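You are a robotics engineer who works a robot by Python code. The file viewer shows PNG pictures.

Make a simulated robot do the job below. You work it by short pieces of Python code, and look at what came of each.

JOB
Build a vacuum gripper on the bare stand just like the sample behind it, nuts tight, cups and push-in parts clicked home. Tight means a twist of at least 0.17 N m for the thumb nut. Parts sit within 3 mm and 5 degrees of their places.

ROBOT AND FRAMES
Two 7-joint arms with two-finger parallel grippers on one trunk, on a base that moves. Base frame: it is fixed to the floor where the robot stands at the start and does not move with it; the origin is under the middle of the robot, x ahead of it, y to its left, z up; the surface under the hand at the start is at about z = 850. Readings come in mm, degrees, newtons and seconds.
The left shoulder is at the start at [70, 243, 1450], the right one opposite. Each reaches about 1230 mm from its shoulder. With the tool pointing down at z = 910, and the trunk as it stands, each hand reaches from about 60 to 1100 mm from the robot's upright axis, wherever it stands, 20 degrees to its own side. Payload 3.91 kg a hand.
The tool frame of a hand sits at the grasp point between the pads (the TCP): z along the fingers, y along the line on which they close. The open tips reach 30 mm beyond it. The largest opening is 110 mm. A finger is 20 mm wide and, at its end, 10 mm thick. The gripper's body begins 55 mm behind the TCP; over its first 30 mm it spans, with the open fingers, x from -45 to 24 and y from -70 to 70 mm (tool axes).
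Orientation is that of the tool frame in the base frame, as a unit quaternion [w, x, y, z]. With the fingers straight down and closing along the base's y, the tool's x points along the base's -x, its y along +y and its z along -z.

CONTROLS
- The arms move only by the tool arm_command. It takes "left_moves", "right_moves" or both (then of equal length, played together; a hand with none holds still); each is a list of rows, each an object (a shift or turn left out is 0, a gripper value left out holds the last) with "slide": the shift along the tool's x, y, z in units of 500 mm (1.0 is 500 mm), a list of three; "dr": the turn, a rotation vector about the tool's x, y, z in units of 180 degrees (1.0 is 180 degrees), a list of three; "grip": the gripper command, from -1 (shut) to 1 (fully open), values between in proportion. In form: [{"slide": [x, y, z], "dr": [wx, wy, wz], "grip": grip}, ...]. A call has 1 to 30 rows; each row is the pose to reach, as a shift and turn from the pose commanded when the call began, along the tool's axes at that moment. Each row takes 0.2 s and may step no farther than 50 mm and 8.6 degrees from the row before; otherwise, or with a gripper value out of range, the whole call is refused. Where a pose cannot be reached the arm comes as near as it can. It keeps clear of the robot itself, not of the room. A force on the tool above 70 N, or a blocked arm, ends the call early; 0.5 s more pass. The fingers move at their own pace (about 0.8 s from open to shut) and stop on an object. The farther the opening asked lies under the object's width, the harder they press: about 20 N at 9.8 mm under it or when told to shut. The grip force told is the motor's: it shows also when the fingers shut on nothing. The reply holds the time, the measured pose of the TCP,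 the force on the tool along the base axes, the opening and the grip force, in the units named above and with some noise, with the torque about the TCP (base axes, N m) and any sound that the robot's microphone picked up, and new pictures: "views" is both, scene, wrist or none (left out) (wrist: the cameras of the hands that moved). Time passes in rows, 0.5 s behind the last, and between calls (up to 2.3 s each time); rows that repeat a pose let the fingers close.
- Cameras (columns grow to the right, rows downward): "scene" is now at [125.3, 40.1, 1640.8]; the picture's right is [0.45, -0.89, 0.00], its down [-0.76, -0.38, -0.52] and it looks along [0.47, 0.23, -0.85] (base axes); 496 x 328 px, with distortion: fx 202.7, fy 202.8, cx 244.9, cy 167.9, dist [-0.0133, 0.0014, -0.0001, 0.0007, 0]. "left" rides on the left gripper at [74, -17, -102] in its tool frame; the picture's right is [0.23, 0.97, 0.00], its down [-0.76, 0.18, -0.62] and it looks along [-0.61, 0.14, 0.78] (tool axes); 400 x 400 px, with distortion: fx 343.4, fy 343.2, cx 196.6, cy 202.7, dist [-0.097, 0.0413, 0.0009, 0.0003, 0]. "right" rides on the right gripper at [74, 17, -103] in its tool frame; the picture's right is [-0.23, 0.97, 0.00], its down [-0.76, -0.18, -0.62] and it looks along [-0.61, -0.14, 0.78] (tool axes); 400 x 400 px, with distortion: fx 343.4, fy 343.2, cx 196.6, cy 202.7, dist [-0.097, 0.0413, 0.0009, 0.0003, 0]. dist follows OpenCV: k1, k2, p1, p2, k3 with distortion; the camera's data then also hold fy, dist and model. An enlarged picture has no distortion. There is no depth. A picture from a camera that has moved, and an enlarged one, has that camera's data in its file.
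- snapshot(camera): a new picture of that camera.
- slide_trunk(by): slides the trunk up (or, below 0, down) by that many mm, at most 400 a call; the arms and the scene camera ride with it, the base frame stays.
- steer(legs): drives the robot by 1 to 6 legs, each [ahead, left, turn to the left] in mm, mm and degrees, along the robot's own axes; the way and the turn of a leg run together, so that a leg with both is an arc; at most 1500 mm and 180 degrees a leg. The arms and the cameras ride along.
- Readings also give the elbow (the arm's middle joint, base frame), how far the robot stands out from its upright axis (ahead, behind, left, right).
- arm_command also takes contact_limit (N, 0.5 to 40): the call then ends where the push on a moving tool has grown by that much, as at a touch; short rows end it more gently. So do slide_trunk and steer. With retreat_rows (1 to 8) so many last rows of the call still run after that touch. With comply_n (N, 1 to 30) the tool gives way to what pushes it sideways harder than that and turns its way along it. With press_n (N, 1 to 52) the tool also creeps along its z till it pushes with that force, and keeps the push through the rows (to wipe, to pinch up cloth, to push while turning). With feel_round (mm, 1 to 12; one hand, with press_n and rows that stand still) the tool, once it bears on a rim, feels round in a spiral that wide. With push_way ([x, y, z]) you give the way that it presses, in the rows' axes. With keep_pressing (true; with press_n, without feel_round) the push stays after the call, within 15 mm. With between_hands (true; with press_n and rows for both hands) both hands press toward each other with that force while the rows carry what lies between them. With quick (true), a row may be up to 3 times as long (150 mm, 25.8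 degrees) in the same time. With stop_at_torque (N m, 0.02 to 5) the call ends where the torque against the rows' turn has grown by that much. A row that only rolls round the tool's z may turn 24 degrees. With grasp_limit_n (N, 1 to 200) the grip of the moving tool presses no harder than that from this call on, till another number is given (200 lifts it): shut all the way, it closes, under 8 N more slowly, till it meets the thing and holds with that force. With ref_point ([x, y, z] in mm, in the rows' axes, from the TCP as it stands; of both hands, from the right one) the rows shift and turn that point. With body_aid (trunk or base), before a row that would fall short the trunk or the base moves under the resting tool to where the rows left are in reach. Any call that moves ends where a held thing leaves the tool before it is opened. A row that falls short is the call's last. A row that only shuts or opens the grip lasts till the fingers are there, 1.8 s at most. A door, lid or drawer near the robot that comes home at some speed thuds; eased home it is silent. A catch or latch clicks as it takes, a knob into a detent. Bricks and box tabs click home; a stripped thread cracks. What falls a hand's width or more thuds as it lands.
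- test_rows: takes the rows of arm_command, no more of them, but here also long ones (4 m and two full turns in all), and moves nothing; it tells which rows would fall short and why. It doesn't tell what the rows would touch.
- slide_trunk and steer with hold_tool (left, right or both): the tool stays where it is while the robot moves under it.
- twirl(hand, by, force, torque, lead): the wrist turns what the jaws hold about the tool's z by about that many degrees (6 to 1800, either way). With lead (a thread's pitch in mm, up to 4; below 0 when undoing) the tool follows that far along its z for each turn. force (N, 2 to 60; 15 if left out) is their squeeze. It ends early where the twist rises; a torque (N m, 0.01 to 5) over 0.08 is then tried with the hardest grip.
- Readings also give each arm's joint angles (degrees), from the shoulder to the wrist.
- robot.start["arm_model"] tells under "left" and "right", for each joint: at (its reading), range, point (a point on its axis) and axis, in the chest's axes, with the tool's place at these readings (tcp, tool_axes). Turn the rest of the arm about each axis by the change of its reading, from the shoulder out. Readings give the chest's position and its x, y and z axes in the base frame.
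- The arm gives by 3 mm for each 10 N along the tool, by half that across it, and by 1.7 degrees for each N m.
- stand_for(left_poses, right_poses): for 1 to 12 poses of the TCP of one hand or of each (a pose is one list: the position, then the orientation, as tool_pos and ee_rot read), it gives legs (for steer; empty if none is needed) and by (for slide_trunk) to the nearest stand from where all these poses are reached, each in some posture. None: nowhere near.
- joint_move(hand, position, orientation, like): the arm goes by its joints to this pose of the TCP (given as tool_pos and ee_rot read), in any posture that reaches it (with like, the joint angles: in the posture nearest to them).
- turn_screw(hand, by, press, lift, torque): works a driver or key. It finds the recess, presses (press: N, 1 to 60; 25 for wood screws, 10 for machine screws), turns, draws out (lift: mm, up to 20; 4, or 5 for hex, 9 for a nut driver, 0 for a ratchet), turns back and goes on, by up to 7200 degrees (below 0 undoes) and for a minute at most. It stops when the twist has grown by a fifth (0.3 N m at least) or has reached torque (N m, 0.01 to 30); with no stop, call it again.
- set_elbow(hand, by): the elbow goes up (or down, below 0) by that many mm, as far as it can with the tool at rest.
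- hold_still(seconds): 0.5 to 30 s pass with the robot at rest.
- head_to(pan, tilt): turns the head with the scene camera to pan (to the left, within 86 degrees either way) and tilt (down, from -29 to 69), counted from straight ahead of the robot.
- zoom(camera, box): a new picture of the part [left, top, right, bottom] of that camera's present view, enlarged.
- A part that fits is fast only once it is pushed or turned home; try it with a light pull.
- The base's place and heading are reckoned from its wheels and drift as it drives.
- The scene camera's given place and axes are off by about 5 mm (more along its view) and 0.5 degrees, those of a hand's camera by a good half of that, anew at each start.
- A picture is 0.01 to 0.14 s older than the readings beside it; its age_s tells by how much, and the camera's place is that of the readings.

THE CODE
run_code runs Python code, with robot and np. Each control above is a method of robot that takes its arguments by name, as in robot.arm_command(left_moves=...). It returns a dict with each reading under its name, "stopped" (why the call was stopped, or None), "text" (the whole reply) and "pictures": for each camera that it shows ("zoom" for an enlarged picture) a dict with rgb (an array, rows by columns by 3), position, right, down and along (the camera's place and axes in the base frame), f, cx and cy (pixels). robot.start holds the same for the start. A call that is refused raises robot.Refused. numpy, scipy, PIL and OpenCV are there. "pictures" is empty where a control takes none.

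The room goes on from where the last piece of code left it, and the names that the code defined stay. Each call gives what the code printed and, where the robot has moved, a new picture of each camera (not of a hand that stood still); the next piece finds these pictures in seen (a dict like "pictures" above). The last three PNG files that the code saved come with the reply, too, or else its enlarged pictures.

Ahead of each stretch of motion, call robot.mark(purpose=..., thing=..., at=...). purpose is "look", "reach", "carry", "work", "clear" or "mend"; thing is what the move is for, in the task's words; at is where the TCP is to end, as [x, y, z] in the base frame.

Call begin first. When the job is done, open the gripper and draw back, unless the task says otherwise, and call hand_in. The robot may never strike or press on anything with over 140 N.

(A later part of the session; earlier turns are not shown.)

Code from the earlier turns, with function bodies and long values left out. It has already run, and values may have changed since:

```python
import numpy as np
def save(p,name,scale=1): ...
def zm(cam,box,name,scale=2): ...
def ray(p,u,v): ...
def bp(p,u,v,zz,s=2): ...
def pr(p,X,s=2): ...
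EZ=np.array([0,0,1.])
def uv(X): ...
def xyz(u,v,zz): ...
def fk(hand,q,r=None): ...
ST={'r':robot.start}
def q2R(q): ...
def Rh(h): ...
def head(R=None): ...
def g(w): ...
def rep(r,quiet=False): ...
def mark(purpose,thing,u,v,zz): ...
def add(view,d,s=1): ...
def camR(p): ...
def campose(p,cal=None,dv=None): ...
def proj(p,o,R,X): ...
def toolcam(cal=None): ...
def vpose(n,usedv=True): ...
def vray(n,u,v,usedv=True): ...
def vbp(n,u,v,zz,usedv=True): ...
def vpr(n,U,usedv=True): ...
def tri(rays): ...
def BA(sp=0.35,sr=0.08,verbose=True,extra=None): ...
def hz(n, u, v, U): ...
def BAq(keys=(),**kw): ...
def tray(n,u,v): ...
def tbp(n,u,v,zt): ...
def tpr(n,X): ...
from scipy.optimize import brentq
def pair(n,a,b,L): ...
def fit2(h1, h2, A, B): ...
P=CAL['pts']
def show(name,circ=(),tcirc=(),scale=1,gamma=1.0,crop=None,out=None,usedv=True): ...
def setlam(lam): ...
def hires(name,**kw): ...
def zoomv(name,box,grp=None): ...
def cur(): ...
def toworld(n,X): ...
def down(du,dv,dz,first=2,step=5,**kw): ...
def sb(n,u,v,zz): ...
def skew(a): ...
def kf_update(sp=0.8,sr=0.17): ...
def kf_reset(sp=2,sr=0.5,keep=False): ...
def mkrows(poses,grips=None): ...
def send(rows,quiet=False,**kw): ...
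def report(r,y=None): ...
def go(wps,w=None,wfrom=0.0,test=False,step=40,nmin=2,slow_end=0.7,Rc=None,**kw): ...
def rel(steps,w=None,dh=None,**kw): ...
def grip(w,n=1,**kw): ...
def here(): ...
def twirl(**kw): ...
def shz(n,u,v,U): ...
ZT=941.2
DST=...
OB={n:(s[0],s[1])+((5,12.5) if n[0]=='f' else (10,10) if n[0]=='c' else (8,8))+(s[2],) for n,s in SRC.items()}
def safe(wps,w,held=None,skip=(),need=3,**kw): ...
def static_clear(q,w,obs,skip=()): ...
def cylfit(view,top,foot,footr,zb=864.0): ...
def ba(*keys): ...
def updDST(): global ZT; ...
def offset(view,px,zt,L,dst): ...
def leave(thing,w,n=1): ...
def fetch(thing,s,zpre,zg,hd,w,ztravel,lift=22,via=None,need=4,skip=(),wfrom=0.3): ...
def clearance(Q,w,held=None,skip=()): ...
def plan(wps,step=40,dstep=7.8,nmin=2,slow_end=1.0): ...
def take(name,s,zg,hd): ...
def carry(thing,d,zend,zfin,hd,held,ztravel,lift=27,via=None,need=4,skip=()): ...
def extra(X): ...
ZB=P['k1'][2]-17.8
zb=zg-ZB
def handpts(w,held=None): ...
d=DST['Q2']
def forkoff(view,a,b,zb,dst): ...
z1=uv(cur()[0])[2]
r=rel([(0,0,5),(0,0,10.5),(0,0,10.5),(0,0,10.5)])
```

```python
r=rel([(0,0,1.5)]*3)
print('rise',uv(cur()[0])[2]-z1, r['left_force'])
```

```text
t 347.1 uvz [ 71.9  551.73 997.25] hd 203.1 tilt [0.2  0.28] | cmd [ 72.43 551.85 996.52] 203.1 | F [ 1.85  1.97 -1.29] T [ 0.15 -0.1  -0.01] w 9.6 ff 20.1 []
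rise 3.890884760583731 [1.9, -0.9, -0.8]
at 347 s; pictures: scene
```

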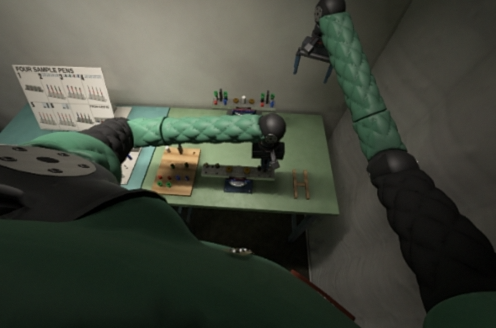

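```python
mark('carry','V-block',d[0],d[1],993)
r=rel([(0.3,0,-2),(0.3,0,-4),(0.3,0,-6.5)],contact_limit=4)
r=leave('V-block',15);OB['Q2']=DST['Q2']+(5,13,993)
p=hires('L49',k=4,region=(100,40,300,240))
u0,v0,z0,h0=here()
s=(-312.7,666.0)
wps=[(u0,v0,1032,h0),(u0-40,v0+25,1040,203),(-200,630,1015,203),(s[0]+3,s[1]-1,985,203),(s[0],s[1],954,203)]
safe(wps,18,skip=('board',),need=3)
mark('reach','second V-block',s[0],s[1],924)
r=go(wps,w=22,wfrom=0.4)
p=hires('L50',k=3)
zm('scene',[235,150,285,185],'sv')
```

```text
t 348.3 uvz [ 71.69 552.26 994.16] hd 203.1 tilt [0.04 0.18] | cmd [ 72.61 551.9  994.16] 203.1 | F [1.91 2.45 0.2 ] T [ 0.09 -0.07 -0.01] w 9.6 ff 20.5 ["stopped in row 3 (left hand): the force on the tool changed by as much as was asked; the commanded pose now lies on the row's line, as far along as the tool got"]
t 349.1 uvz [ 73.41 551.79 993.49] hd 203.1 tilt [0.2  0.26] | cmd [ 72.75 551.88 993.76] 203.1 | F [ 0.52  0.65 -0.39] T [0.04 0.   0.02] w 14.9 ff 0.1 []
[('Q2', (7.0, [72.0, 553.0, 1029.0, 203.0])), ('f1', (8.8, [-313.0, 666.0, 954.0, 203.0])), ('M3', (33.4, [72.0, 553.0, 1029.0, 203.0]))]
t 353.0 uvz [-312.61  665.49  953.49] hd 203.1 tilt [-0.13  0.03] | cmd [-312.69  665.76  953.76] 203.0 | F [ 0.31  0.74 -0.1 ] T [0.01 0.01 0.  ] w 21.6 ff 0.1 []
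at 353 s; pictures: scene, left, L49.png, L50.png, sv.png
```

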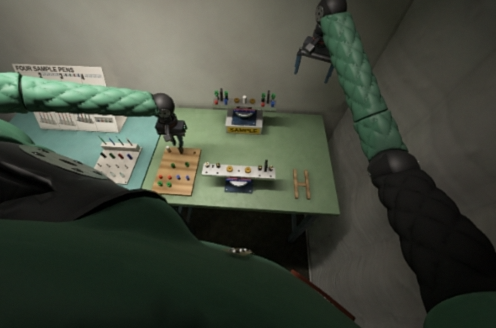

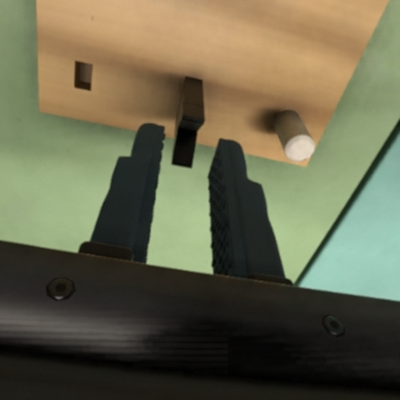

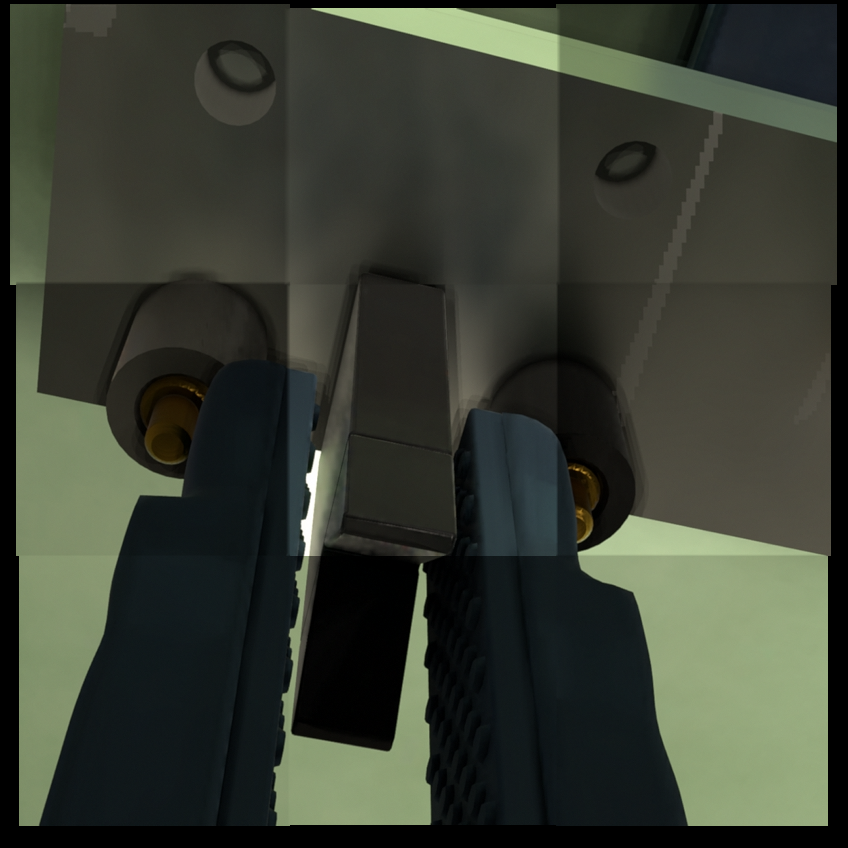

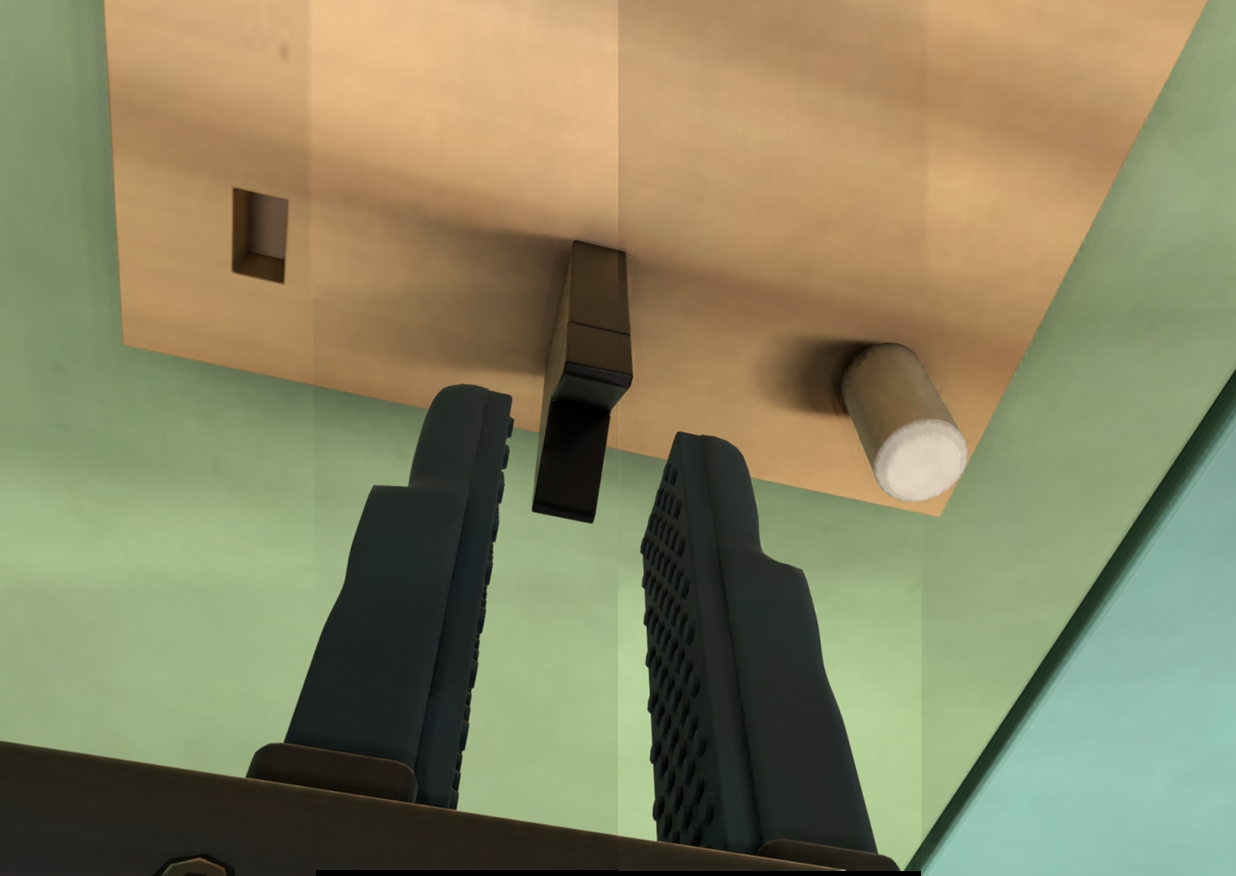

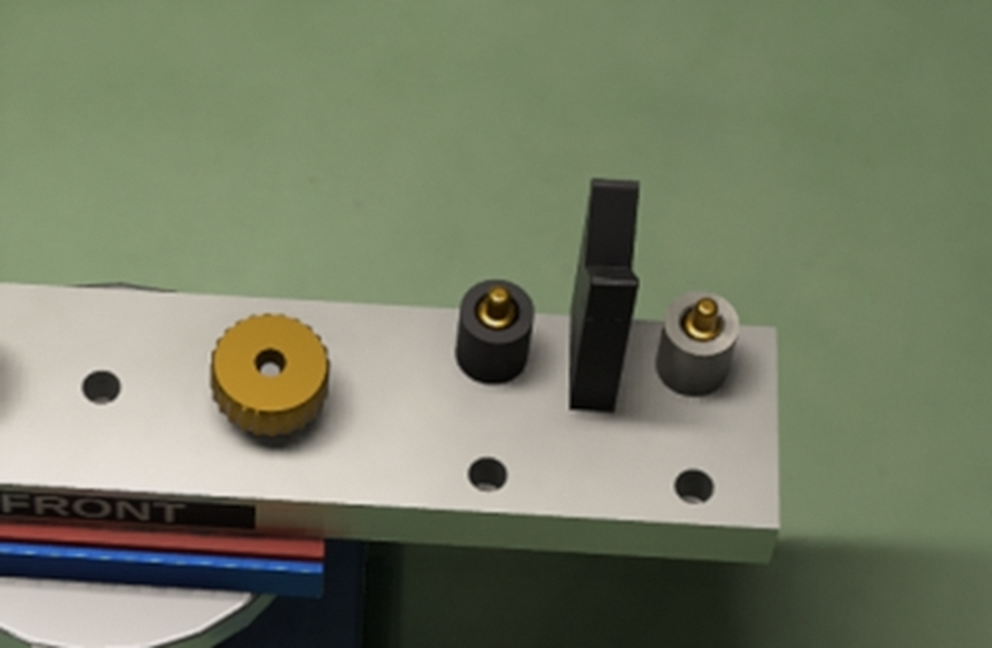

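```python
# sample heights
f=lambda h:np.linalg.norm(sb('s_sl',613,255,h)-sb('s_sl',857,267,h))-71.9
hs=brentq(f,900,1100);zs=hs-16.2;print('sample nut top',hs)
f2=lambda h:np.linalg.norm(sb('s_sl',383,281,h)-sb('s_sr',598,317,h))-212.2
zs2=brentq(f2,900,1100);print('sample bar top',zs,zs2)
A=sb('s_sl',383,281,zs2);print('fork',A,shz('s_sl',368,135,A)-zs2*EZ);A=sb('s_sr',598,317,zs2);print('fork',A,shz('s_sr',613,172,A)-zs2*EZ)
add('L50',dict(f1b=(532,511),wh=(921.5,463),bdBR=(124,345)))
ba('L50','f1b','wh')
T=np.array([vbp('L50',*q,P['f1b'][2]) for q in [(566,362),(632,375),(593,522),(532,511)]]);s=T.mean(0);print(s)
zg=take('f1',s,924.5,203);zb=zg-ZB;print(zb)
u0,v0,z0,h0=here();d=DST['Q1']
wps=[(u0,v0,z0+22,h0),(-215,615,1030,203),(d[0]-14,d[1]+12,1052,203.05),(d[0],d[1],1040,203.05),(d[0],d[1],ZT+zb+19,203.05)]
safe(wps,9.3,held=('f',zb),skip=('board',),need=4)
mark('carry','second V-block',d[0],d[1],ZT+zb)
r=go(wps)
p=hires('L51',k=4,region=(60,0,340,260))
```

```text
sample nut top 1020.2177250232255
sample bar top 1004.0177250232255 1004.614453996568
fork [-137.62  866.8  1004.61] [-137.05  866.91   52.03]
fork [  74.58  866.09 1004.61] [ 73.58 866.17  51.88]
L1 rms px 0.66 [('barFL', array([-1.4,  2.3]))]
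L50 rms px 0.37 []
cost 67.40434562059664 left [ 0.17  3.73  2.99 -0.05  0.06 -0.13] [0.24 0.18 0.85 0.05 0.06 0.05] 
scene [ 1.94  0.47 -5.03 -0.21  0.17 -0.21] fing [ 9.75  0.94 30.04]
L50 [ 0.51  0.56  0.86  0.01  0.   -0.02]
wh [-372.5   666.04  897.83] [0.41 0.5  1.21]
f1b [-307.8   678.85  916.69] [0.36 0.28 0.95]
[-312.63  666.02  916.69]
t 354.1 uvz [-312.39  665.97  925.17] hd 203.1 tilt [-0.17 -0.02] | cmd [-312.59  665.99  924.76] 203.0 | F [ 0.63 -0.05  0.4 ] T [0.02 0.01 0.  ] w 21.6 ff 0.1 []
t 354.9 uvz [-313.48  666.45  924.59] hd 203.0 tilt [-0.16 -0.12] | cmd [-312.79  666.09  924.72] 203.0 | F [-0.01  0.04  0.2 ] T [-0.01 -0.02  0.  ] w 9.5 ff 19.9 []
59.37590517353533
[('bar', (4.6, [-139.0, 552.0, 1019.0, 203.0])), ('M2', (8.9, [-139.0, 552.0, 1026.0, 203.0])), ('M1', (9.0, [-144.0, 556.0, 1046.0, 203.0]))]
t 357.7 uvz [-140.32  552.39 1019.31] hd 203.0 tilt [-0.11 -0.09] | cmd [-139.66  552.04 1019.19] 203.0 | F [ 0.26  0.11 -0.3 ] T [-0.04 -0.01  0.  ] w 9.5 ff 20.2 []
at 358 s; pictures: scene, left, L51.png
```

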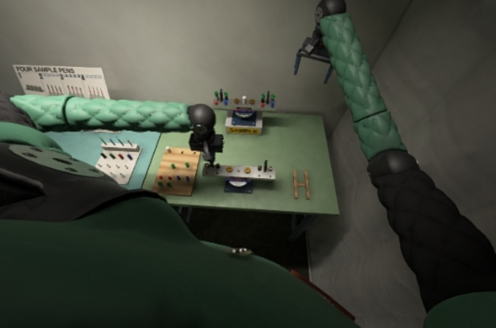

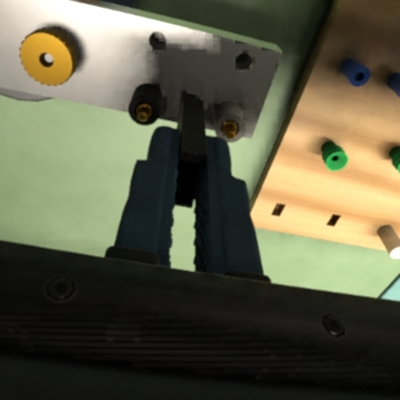

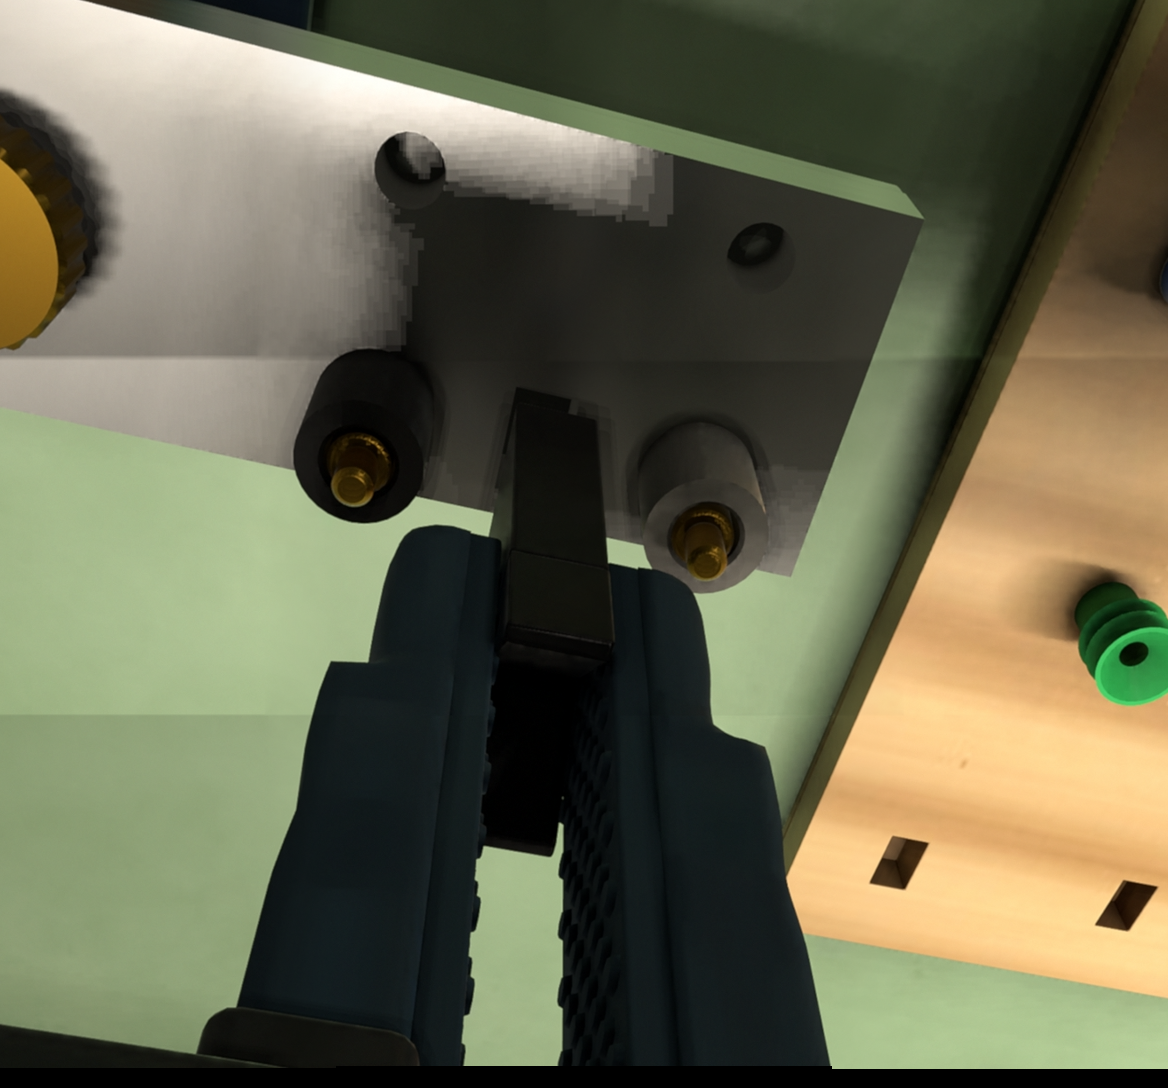

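```python
add('L51',dict(G2=(410,170.5),G1=(761.5,258),M2=(351.5,490),M1=(707,566)))
ba('L51');updDST()
c,e,ec=forkoff('L51',(516,404),(596,420),zb,'Q1')
print('top',[tbp('L51',*q,zb-52) for q in [(505,625),(613,645),(552,855)]])
cc=(e+ec)/2
r=down(cc[0],cc[1],-23,first=3,step=4,contact_limit=10)
print('foot',uv(cur()[0])[2]-zb-ZT)
p=hires('L52',k=4,region=(100,40,300,240))
```

```text
L1 rms px 0.65 [('barFL', array([-1.4,  2.3]))]
L51 rms px 0.35 []
cost 67.89979066350661 left [ 0.17  3.74  2.99 -0.05  0.06 -0.13] [0.23 0.18 0.85 0.05 0.06 0.05] 
scene [ 1.93  0.43 -5.07 -0.21  0.17 -0.21] fing [ 9.75  0.94 30.05]
L51 [ 0.11 -0.13 -0.16 -0.   -0.    0.01]
bar [-33.25 538.06] 0.09 940.72 max res 0.19
foot [12.78 -5.66 59.38] [13.05  4.02 59.38] centre [ 0.01 -0.82 59.38]
[-139.46  552.34  959.77] [ 0.09 -0.45] [-0.52 -0.12]
top [array([13.  , -5.14,  7.38]), array([13.21,  4.68,  7.38]), array([-11.75,   4.74,   7.38])]
t 359.7 uvz [-139.99  551.81 1001.31] hd 203.0 tilt [ 0.12 -0.04] | cmd [-139.9   551.77 1001.31] 203.0 | F [1.04 0.65 0.1 ] T [ 0.05 -0.06 -0.01] w 9.5 ff 20.0 ["stopped in row 6 (left hand): the force on the tool changed by as much as was asked; the commanded pose now lies on the row's line, as far along as the tool got"]
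foot 1.2152112493922687
at 360 s; pictures: scene, left, L52.png
```

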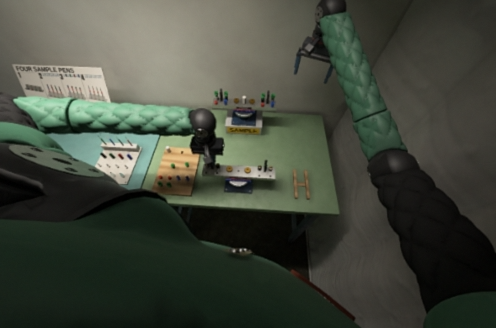

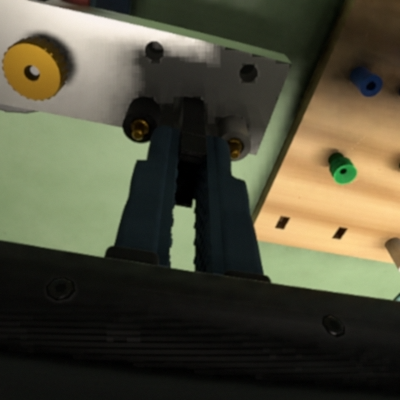

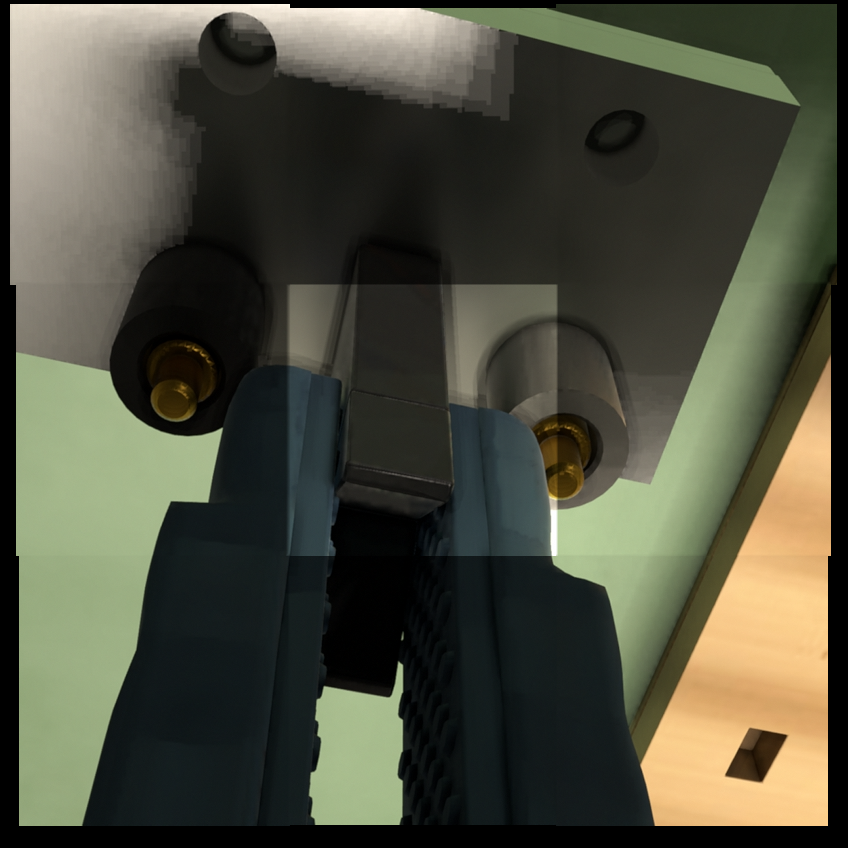

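```python
mark('work','second V-block',d[0],d[1],ZT+zb)
r=rel([(0.2,0,-3),(0.2,0,-6.5),(0.2,0,-6.5),(0.2,0,-3),(0.2,0,-0.7)])
print('foot',uv(cur()[0])[2]-zb-ZT)
r=leave('second V-block',16);OB['Q1']=DST['Q1']+(5,13,993)
for n in ('c1','c2','c3','c4','r1','r2','b1','b2','wh'):
    s=P[n];rr=9 if n[0]=='c' else 7.5;OB[n]=(s[0],s[1],rr,rr,s[2])
s=P['c2'];u0,v0,z0,h0=here()
wps=[(u0,v0,1032,h0),(-185,570,1030,180),(s[0]+3,s[1]-1,965,118),(s[0],s[1],926,113)]
safe(wps,17,skip=('board',),need=3)
mark('reach','cup',s[0],s[1],900)
r=go(wps,w=28,wfrom=0.35)
p=hires('L53',k=3)
```

```text
t 360.9 uvz [-140.03  551.41 1001.31] hd 203.0 tilt [ 0.14 -0.02] | cmd [-139.76  551.71 1000.91] 203.0 | F [1.82 0.2  1.7 ] T [ 0.07 -0.09 -0.04] w 9.5 ff 20.3 []
foot 1.2197325883981875
t 361.6 uvz [-139.72  552.27  999.83] hd 203.0 tilt [ 0.02 -0.1 ] | cmd [-139.75  551.81 1000.52] 203.0 | F [0.42 0.46 0.73] T [-0.03  0.01  0.03] w 15.5 ff 0.0 []
[('c2', (7.8, [-269.0, 591.0, 926.0, 113.0])), ('Q1', (8.4, [-159.0, 560.0, 1031.0, 194.0])), ('M1', (34.3, [-180.0, 568.0, 1030.0, 183.0]))]
t 365.2 uvz [-268.71  591.3   925.75] hd 113.0 tilt [ 0.19 -0.13] | cmd [-268.86  590.95  925.89] 113.0 | F [ 0.32 -0.79 -0.7 ] T [-0.02  0.03  0.  ] w 28.2 ff 0.0 []
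at 365 s; pictures: scene, left, L53.png
```

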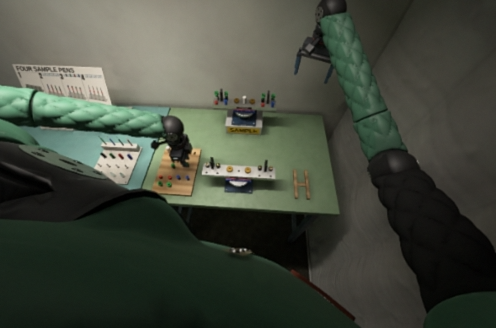

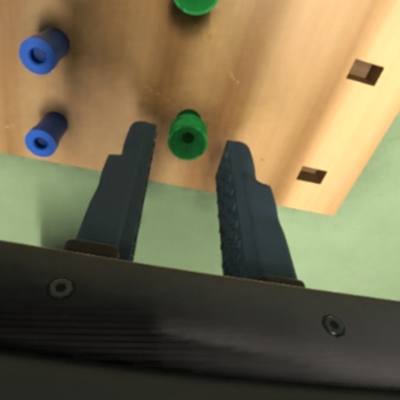

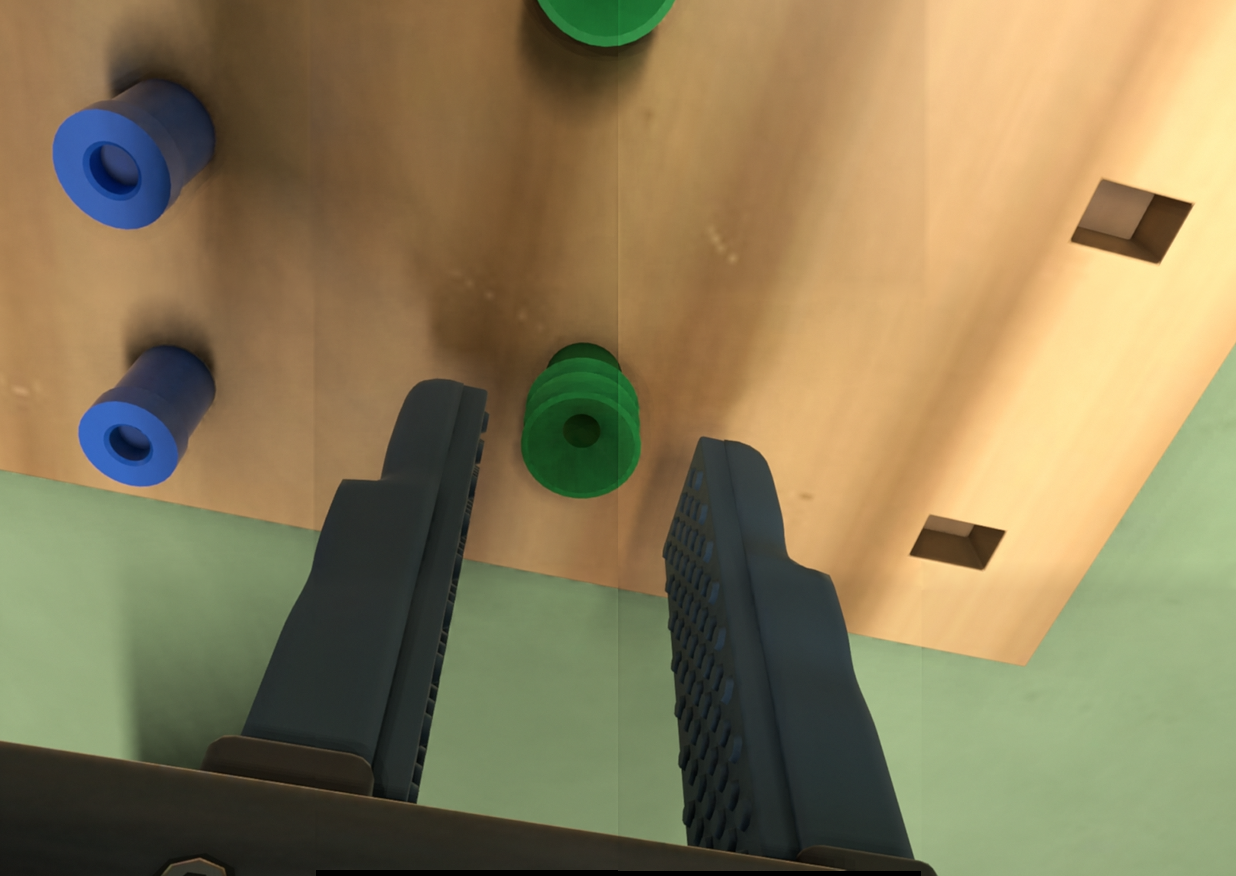

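```python
add('L53',dict(c2=(581,446),b1=(112.5,170),b2=(130,444.5),bdBR=(1026,664)))
ba('L53','c2','b1','b2','bdBR')
def overtop(thing,d,zend,zfin,hd,held,ztravel=1040,lift=22,need=4,via=None):
    u0,v0,z0,h0=here();D=np.array([d[0]-u0,d[1]-v0]);L=np.linalg.norm(D);e=D/L;hm=lambda f:h0+(hd-h0)*f
    f=min(0.55,(-200-u0)/D[0]);k=min(20,L*.15)
    wps=[(u0,v0,z0+lift,h0)]+(via or [(u0+D[0]*f,v0+D[1]*f,ztravel-(18 if L*(1-f)<120 else 8),hm(max(f,.5)))])+[(d[0]-e[0]*k,d[1]-e[1]*k,ztravel+2,hm(.97)),(d[0],d[1],max(zend+8,ztravel-12),hd),(d[0],d[1],zend,hd)]
    safe(wps,ST['r']['left_grip_width'],held=held,need=need,skip=('board',))
    mark('carry',thing,d[0],d[1],zfin);return go(wps)
zg=take('c2',P['c2'],900,113);zb=zg-ZB;print(zb)
p=hires('L54',k=4,region=(120,80,260,220),show=False)
r=overtop('cup',DST['M4'],965.7+zb+6,ZT+18+zb,113,(9,zb),ztravel=1042)
p=hires('L55',k=4,region=(60,0,340,260))
```

```text
L0 rms px 0.81 [('k2', array([ 0.5, -2.1]))]
L1 rms px 0.67 [('barFL', array([-1.4,  2.4]))]
L40 rms px 0.92 [('bdBR', array([-2.8,  0.5]))]
L53 rms px 0.28 []
cost 69.65722967958605 left [ 0.18  3.69  3.04 -0.07  0.06 -0.13] [0.23 0.18 0.86 0.05 0.06 0.05] 
scene [ 1.99  0.54 -5.02 -0.2   0.16 -0.21] fing [ 9.75  0.94 30.11]
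L53 [ 0.04 -0.06 -0.3   0.   -0.01 -0.01]
bdBR [-227.91  692.75  864.57] [0.31 0.25 0.93]
c2 [-268.94  590.92  888.11] [0.25 0.22 0.89]
b1 [-293.08  525.12  886.91] [0.26 0.24 0.89]
b2 [-252.95  525.04  886.58] [0.24 0.23 0.9 ]
t 366.4 uvz [-268.76  590.91  900.7 ] hd 113.1 tilt [ 0.12 -0.17] | cmd [-268.9   590.89  900.16] 113.0 | F [-0.69 -0.36 -1.  ] T [-0.01  0.    0.01] w 28.2 ff 0.0 []
t 367.0 uvz [-269.15  591.36  900.42] hd 113.1 tilt [-0.29 -0.24] | cmd [-268.96  590.94  900.23] 113.0 | F [ 0.03 -0.01 -0.56] T [-0.   -0.01 -0.03] w 16.6 ff 19.8 []
35.20537145446451
[('M4', (5.8, [95.0, 552.0, 1007.0, 113.0])), ('Q2', (6.8, [95.0, 552.0, 1023.0, 113.0])), ('Q1', (10.9, [-143.0, 578.0, 1038.0, 113.0]))]
t 370.9 uvz [  94.19  551.58 1006.84] hd 113.1 tilt [0.11 0.14] | cmd [  94.61  552.03 1006.91] 113.0 | F [-0.34 -0.29 -0.8 ] T [ 0.04 -0.02  0.02] w 16.6 ff 20.5 []
at 371 s; pictures: scene, left, L55.png
```

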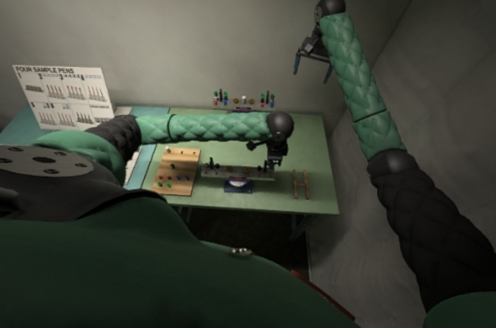

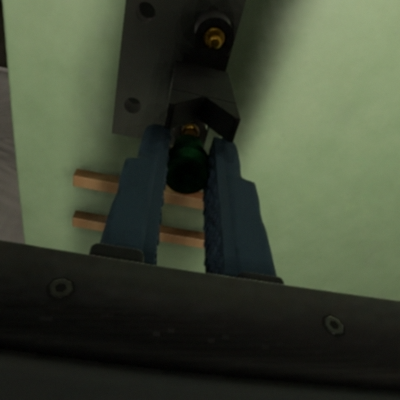

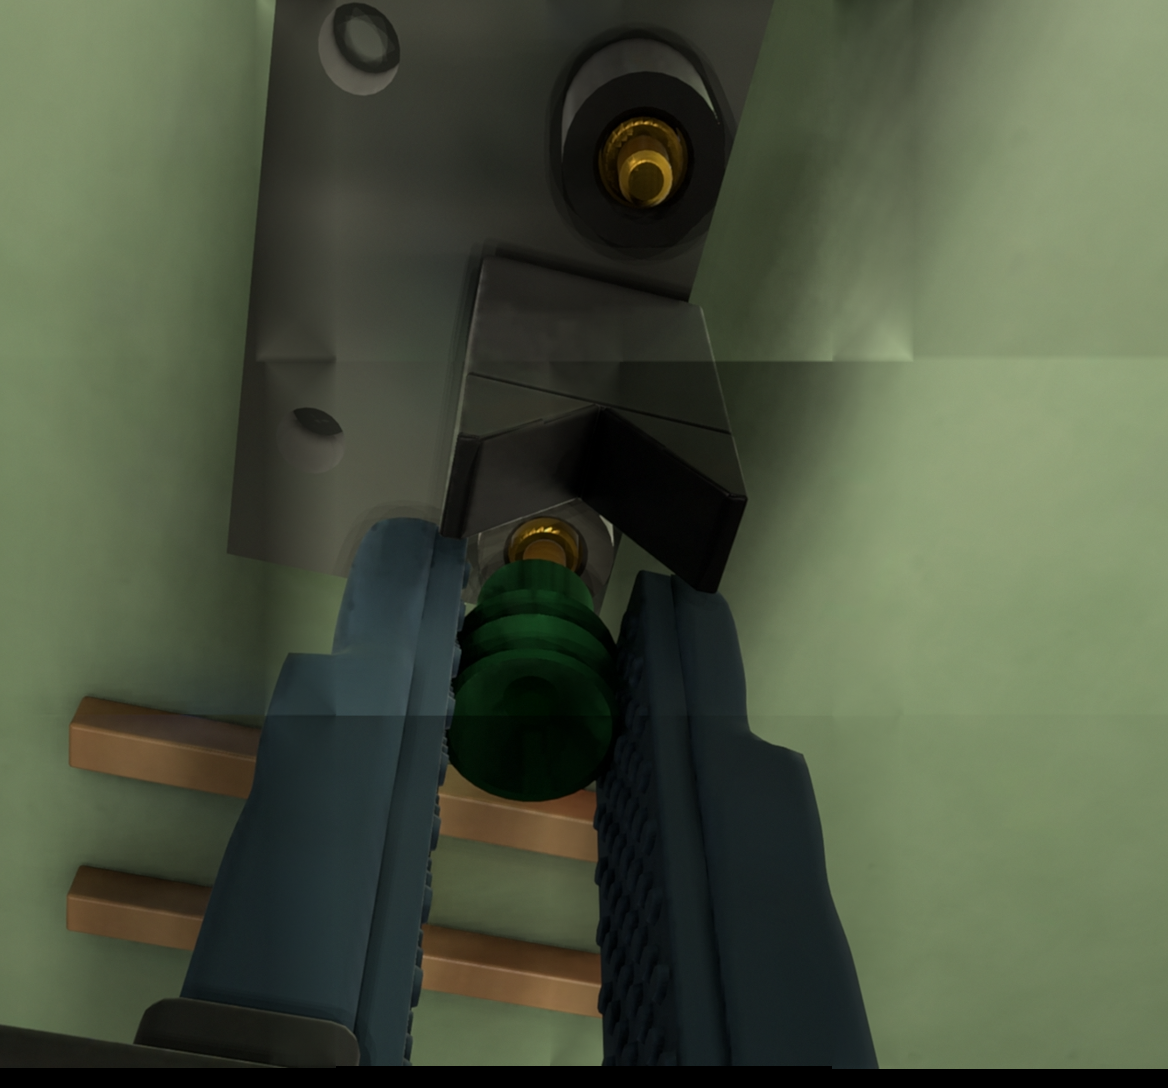

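```python
add('L55',dict(G3=(359.5,49),M3=(647,183),G4=(311.5,440)))
ba('L55');updDST()
nt,e,ec=offset('L55',(532.3,727),zg-P['c2'][2],23,'M4')
show('L55',circ=[(DST['M4']+(ZT+18,),4)],tcirc=[(nt,8.9),(nt+[0,0,23],6.5)],crop=(420,480,650,820),scale=3,gamma=0.5,out='o')
```

```text
L0 rms px 0.81 [('k2', array([ 0.5, -2.1]))]
L1 rms px 0.67 [('barFL', array([-1.4,  2.4]))]
L40 rms px 0.94 [('bdBR', array([-2.9,  0.4]))]
L55 rms px 0.93 []
cost 71.99577699383838 left [ 0.2   3.66  3.08 -0.08  0.04 -0.14] [0.23 0.18 0.86 0.05 0.06 0.05] 
scene [ 1.94  0.64 -4.95 -0.2   0.16 -0.21] fing [ 9.75  0.94 30.1 ]
L55 [-0.08 -0.46 -0.15 -0.01 -0.01  0.01]
bar [-33.26 538.08] 0.1 940.61 max res 0.16
in tool [-0.3   0.11 12.3 ] bottom at [ 94.96 551.52 971.39] error [-0.15  0.78] error by cmd [-0.11  0.15]
at 371 s; pictures: o.png
```

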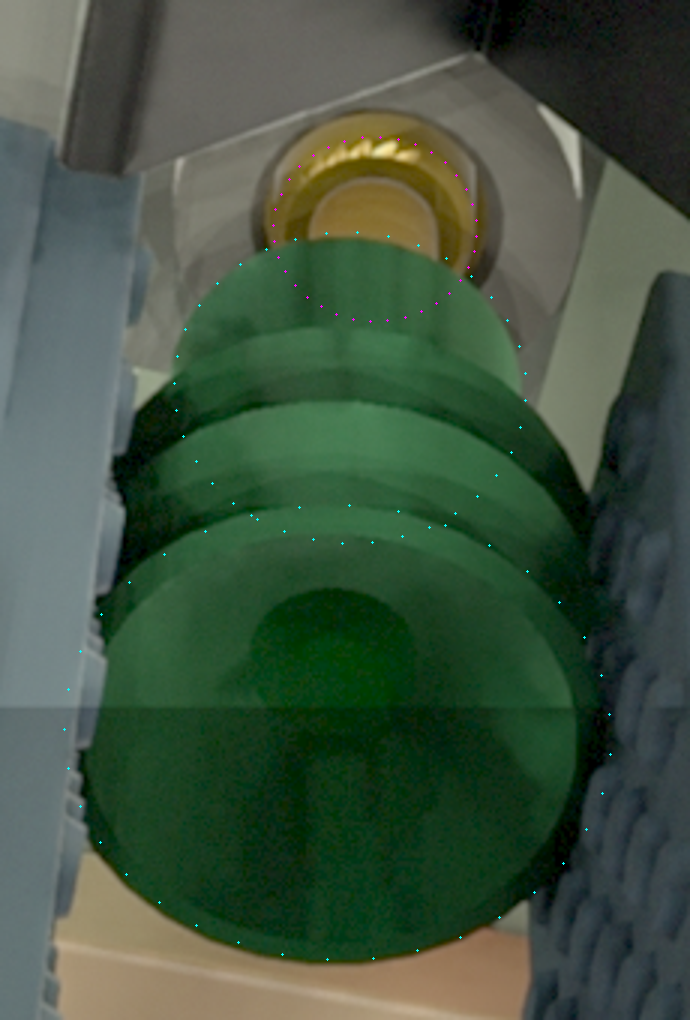

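```python
r=down(-0.15,0.55,-15,first=2,step=3,contact_limit=6)
print('gap',uv(cur()[0])[2]-zb-ZT-18)
p=hires('L56',k=4,region=(100,60,300,230))
```

```text
t 372.8 uvz [ 94.46 552.61 993.93] hd 113.1 tilt [0.03 0.05] | cmd [ 94.46 552.6  993.93] 113.0 | F [ 2.45 -1.15 -0.4 ] T [-0.08  0.02  0.03] w 16.6 ff 19.8 ['heard: snap', "stopped in row 6 (left hand): the force on the tool changed by as much as was asked; the commanded pose now lies on the row's line, as far along as the tool got"]
gap 0.1117654259238634
at 373 s; pictures: scene, left, L56.png
```

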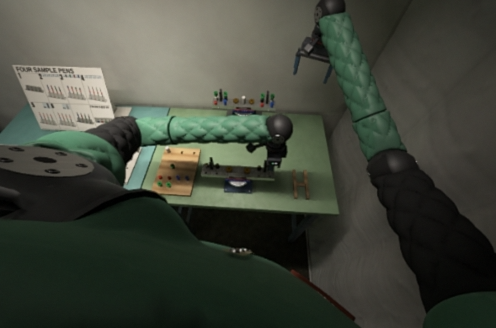

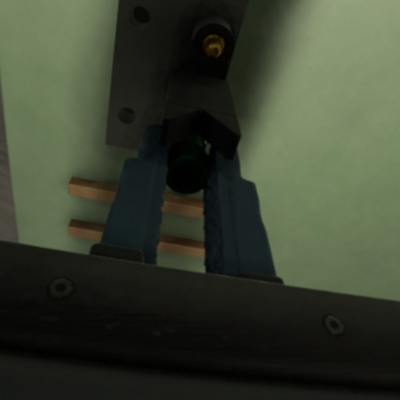

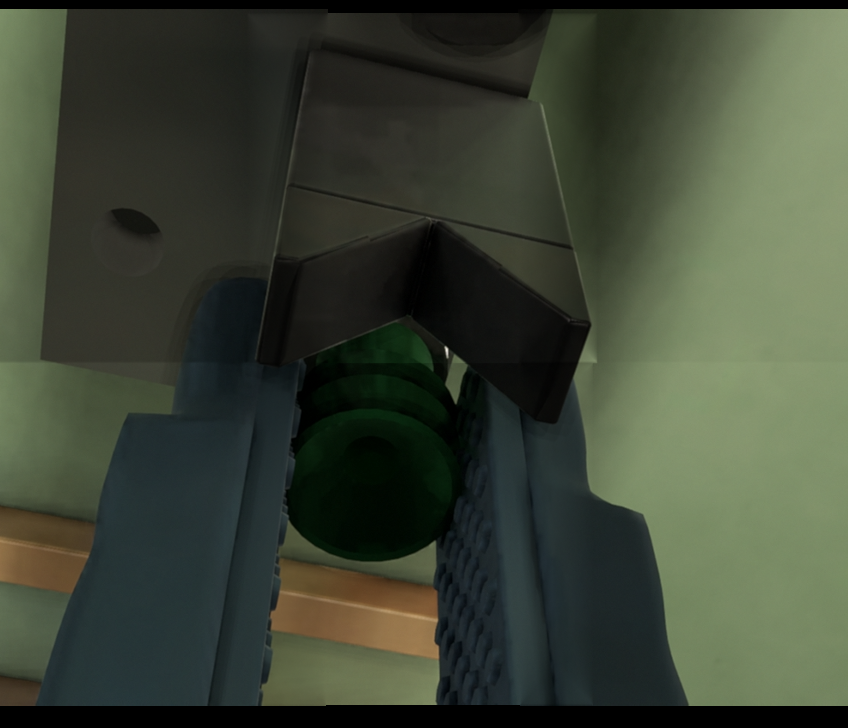

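```python
def pull(thing,dz=1.4):
    u0,v0,z0,h0=here();mark('work',thing,u0,v0,z0)
    r=rel([(0,0,dz)]*3);F=r['left_mean force'][2];print('pull',F);return F
F=pull('cup')
```

```text
t 373.5 uvz [ 94.46 552.57 993.94] hd 113.1 tilt [0.04 0.06] | cmd [ 94.46 552.6  994.88] 113.0 | F [ 2.78 -1.59 -3.77] T [-0.05  0.03  0.02] w 16.6 ff 20.2 []
pull -3.77
at 374 s; pictures: scene
```

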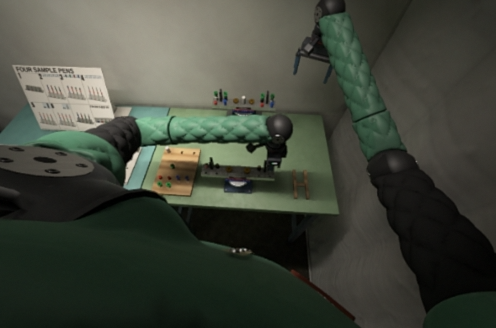

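```python
def back(thing,s,zpre,zg,hd,w,ztravel=1036,need=4,wfrom=0.3,via=None):
    u0,v0,z0,h0=here();D=np.array([s[0]-u0,s[1]-v0]);L=np.linalg.norm(D);e=D/L;hm=lambda f:h0+(hd-h0)*f
    k=min(25,L*.2);wps=[(u0,v0,ztravel-8,h0),(u0+e[0]*k,v0+e[1]*k,ztravel+2,hm(.08))]
    f=(-185-u0)/D[0]
    if f*L>k+25: wps.append((u0+D[0]*f,v0+D[1]*f,ztravel-2,hm(f)))
    if via: wps=wps[:1]+via
    wps+=[(s[0]-e[0]*3,s[1]-e[1]*3,zpre+35,hm(.98)),(s[0],s[1],zpre,hd)]
    safe(wps,w,need=need,skip=('board',));mark('reach',thing,s[0],s[1],zg);return go(wps,w=w,wfrom=wfrom)
r=leave('cup',27);OB['M4']=DST['M4']+(9,9,982)
r=back('second cup',P['c1'],926,900,113,27)
p=hires('L57',k=3)
```

```text
t 374.7 uvz [ 94.31 552.71 993.81] hd 113.1 tilt [ 0.09 -0.  ] | cmd [ 94.43 552.63 994.37] 113.0 | F [ 1.    0.12 -0.36] T [-0.01  0.03  0.  ] w 26.8 ff 0.1 []
[('Q2', (7.9, [93.0, 553.0, 1029.0, 113.0])), ('c1', (9.0, [-330.0, 581.0, 926.0, 113.0])), ('Q1', (12.1, [-157.0, 569.0, 1035.0, 113.0]))]
t 378.6 uvz [-330.24  579.73  928.12] hd 113.0 tilt [-0.17 -0.12] | cmd [-330.05  580.14  927.19] 113.0 | F [-0.28  0.12 -0.8 ] T [-0.02  0.03  0.03] w 26.8 ff 0.0 []
at 379 s; pictures: scene, left, L57.png
```

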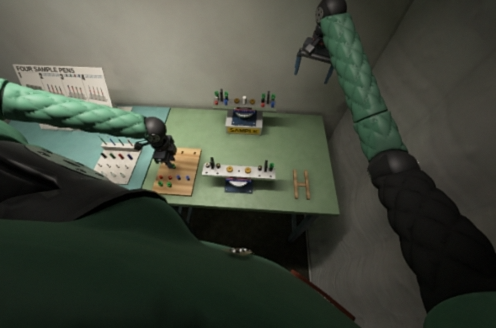

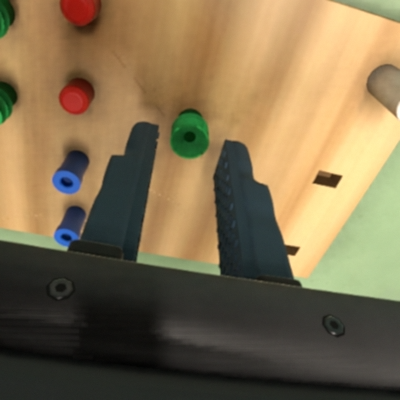

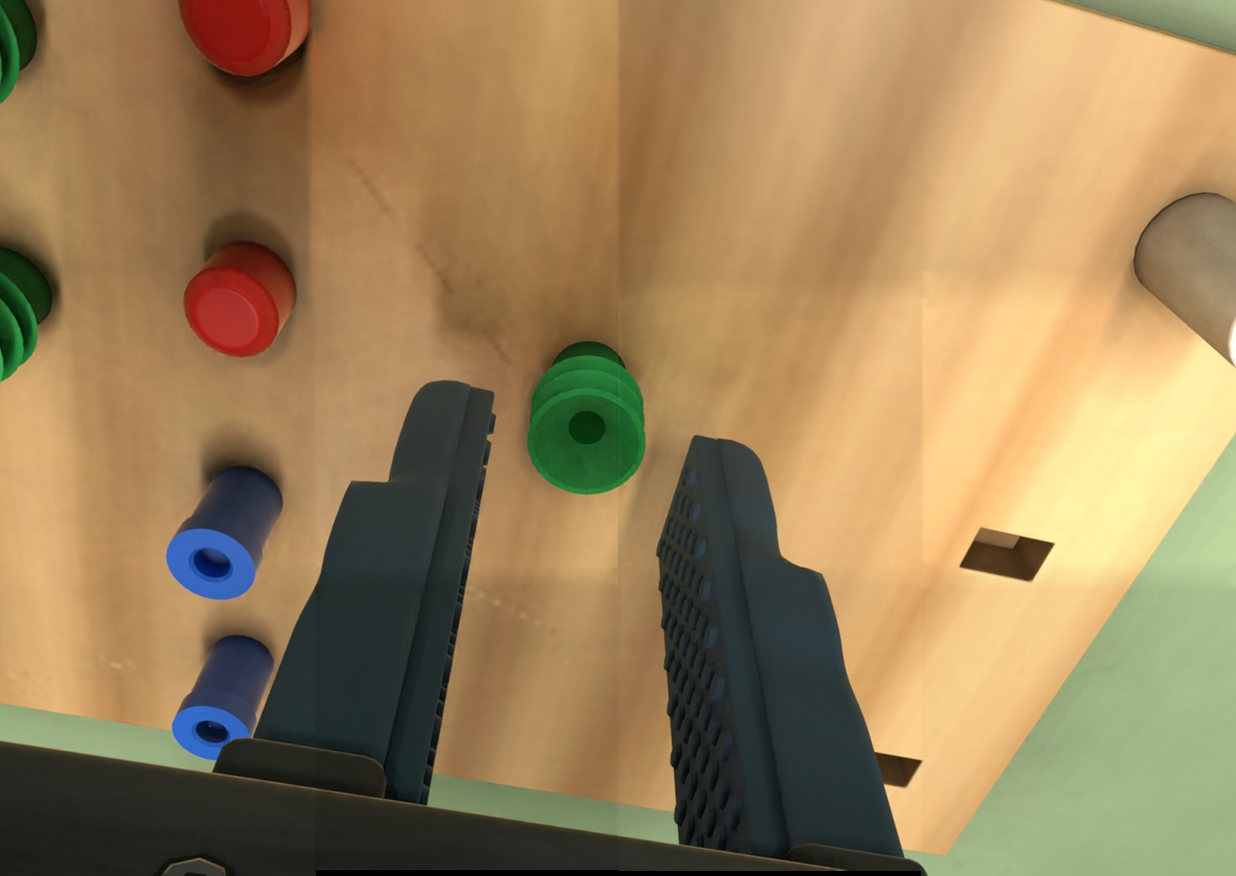

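```python
add('L57',dict(c1=(586.7,442.5),r2=(229,317),b1=(211,564),b2=(212,733)))
ba('L57','c1','r2','b1','b2')
zg=take('c1',P['c1'],900,113);zb=zg-ZB;print(zb)
r=overtop('second cup',DST['M3'],965.7+zb+6,ZT+18+zb,113,(9,zb),ztravel=1042)
p=hires('L58',k=4,region=(60,0,340,260))
```

```text
L0 rms px 0.80 [('k2', array([ 0.6, -2. ]))]
L1 rms px 0.67 [('barFL', array([-1.4,  2.4]))]
L40 rms px 0.95 [('bdBR', array([-2.9,  0.5]))]
L57 rms px 0.32 []
cost 73.52408446328494 left [ 0.17  3.67  3.05 -0.08  0.05 -0.14] [0.22 0.17 0.85 0.05 0.06 0.05] 
scene [ 2.01  0.61 -5.02 -0.2   0.16 -0.21] fing [ 9.75  0.93 30.08]
L57 [ 0.35 -0.15 -0.24  0.01 -0.    0.01]
c1 [-329.97  580.57  888.11] [0.26 0.25 0.9 ]
r2 [-333.1   525.13  878.53] [0.27 0.27 0.89]
b1 [-293.08  525.04  886.98] [0.24 0.23 0.88]
b2 [-252.95  524.99  886.71] [0.22 0.22 0.88]
t 379.8 uvz [-329.66  579.76  900.81] hd 112.9 tilt [-0.18 -0.13] | cmd [-329.9   580.31  900.32] 113.0 | F [ 0.45  0.03 -0.5 ] T [-0.01  0.02  0.01] w 26.8 ff 0.1 []
t 380.3 uvz [-330.08  580.86  901.26] hd 113.0 tilt [-0.24 -0.26] | cmd [-329.96  580.44  900.59] 113.0 | F [ 0.13  0.03 -0.13] T [ 0.01 -0.03  0.  ] w 16.8 ff 19.7 []
36.039965247114424
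[('M3', (5.8, [51.0, 552.0, 1008.0, 113.0])), ('Q2', (7.0, [51.0, 552.0, 1008.0, 113.0])), ('Q1', (9.0, [-153.0, 567.0, 1038.0, 113.0]))]
t 383.9 uvz [  50.7   550.94 1007.96] hd 113.0 tilt [-0.17  0.08] | cmd [  50.77  551.64 1007.78] 113.0 | F [-0.37  0.16 -0.1 ] T [-0.03  0.    0.01] w 16.8 ff 19.9 []
at 384 s; pictures: scene, left, L58.png
```

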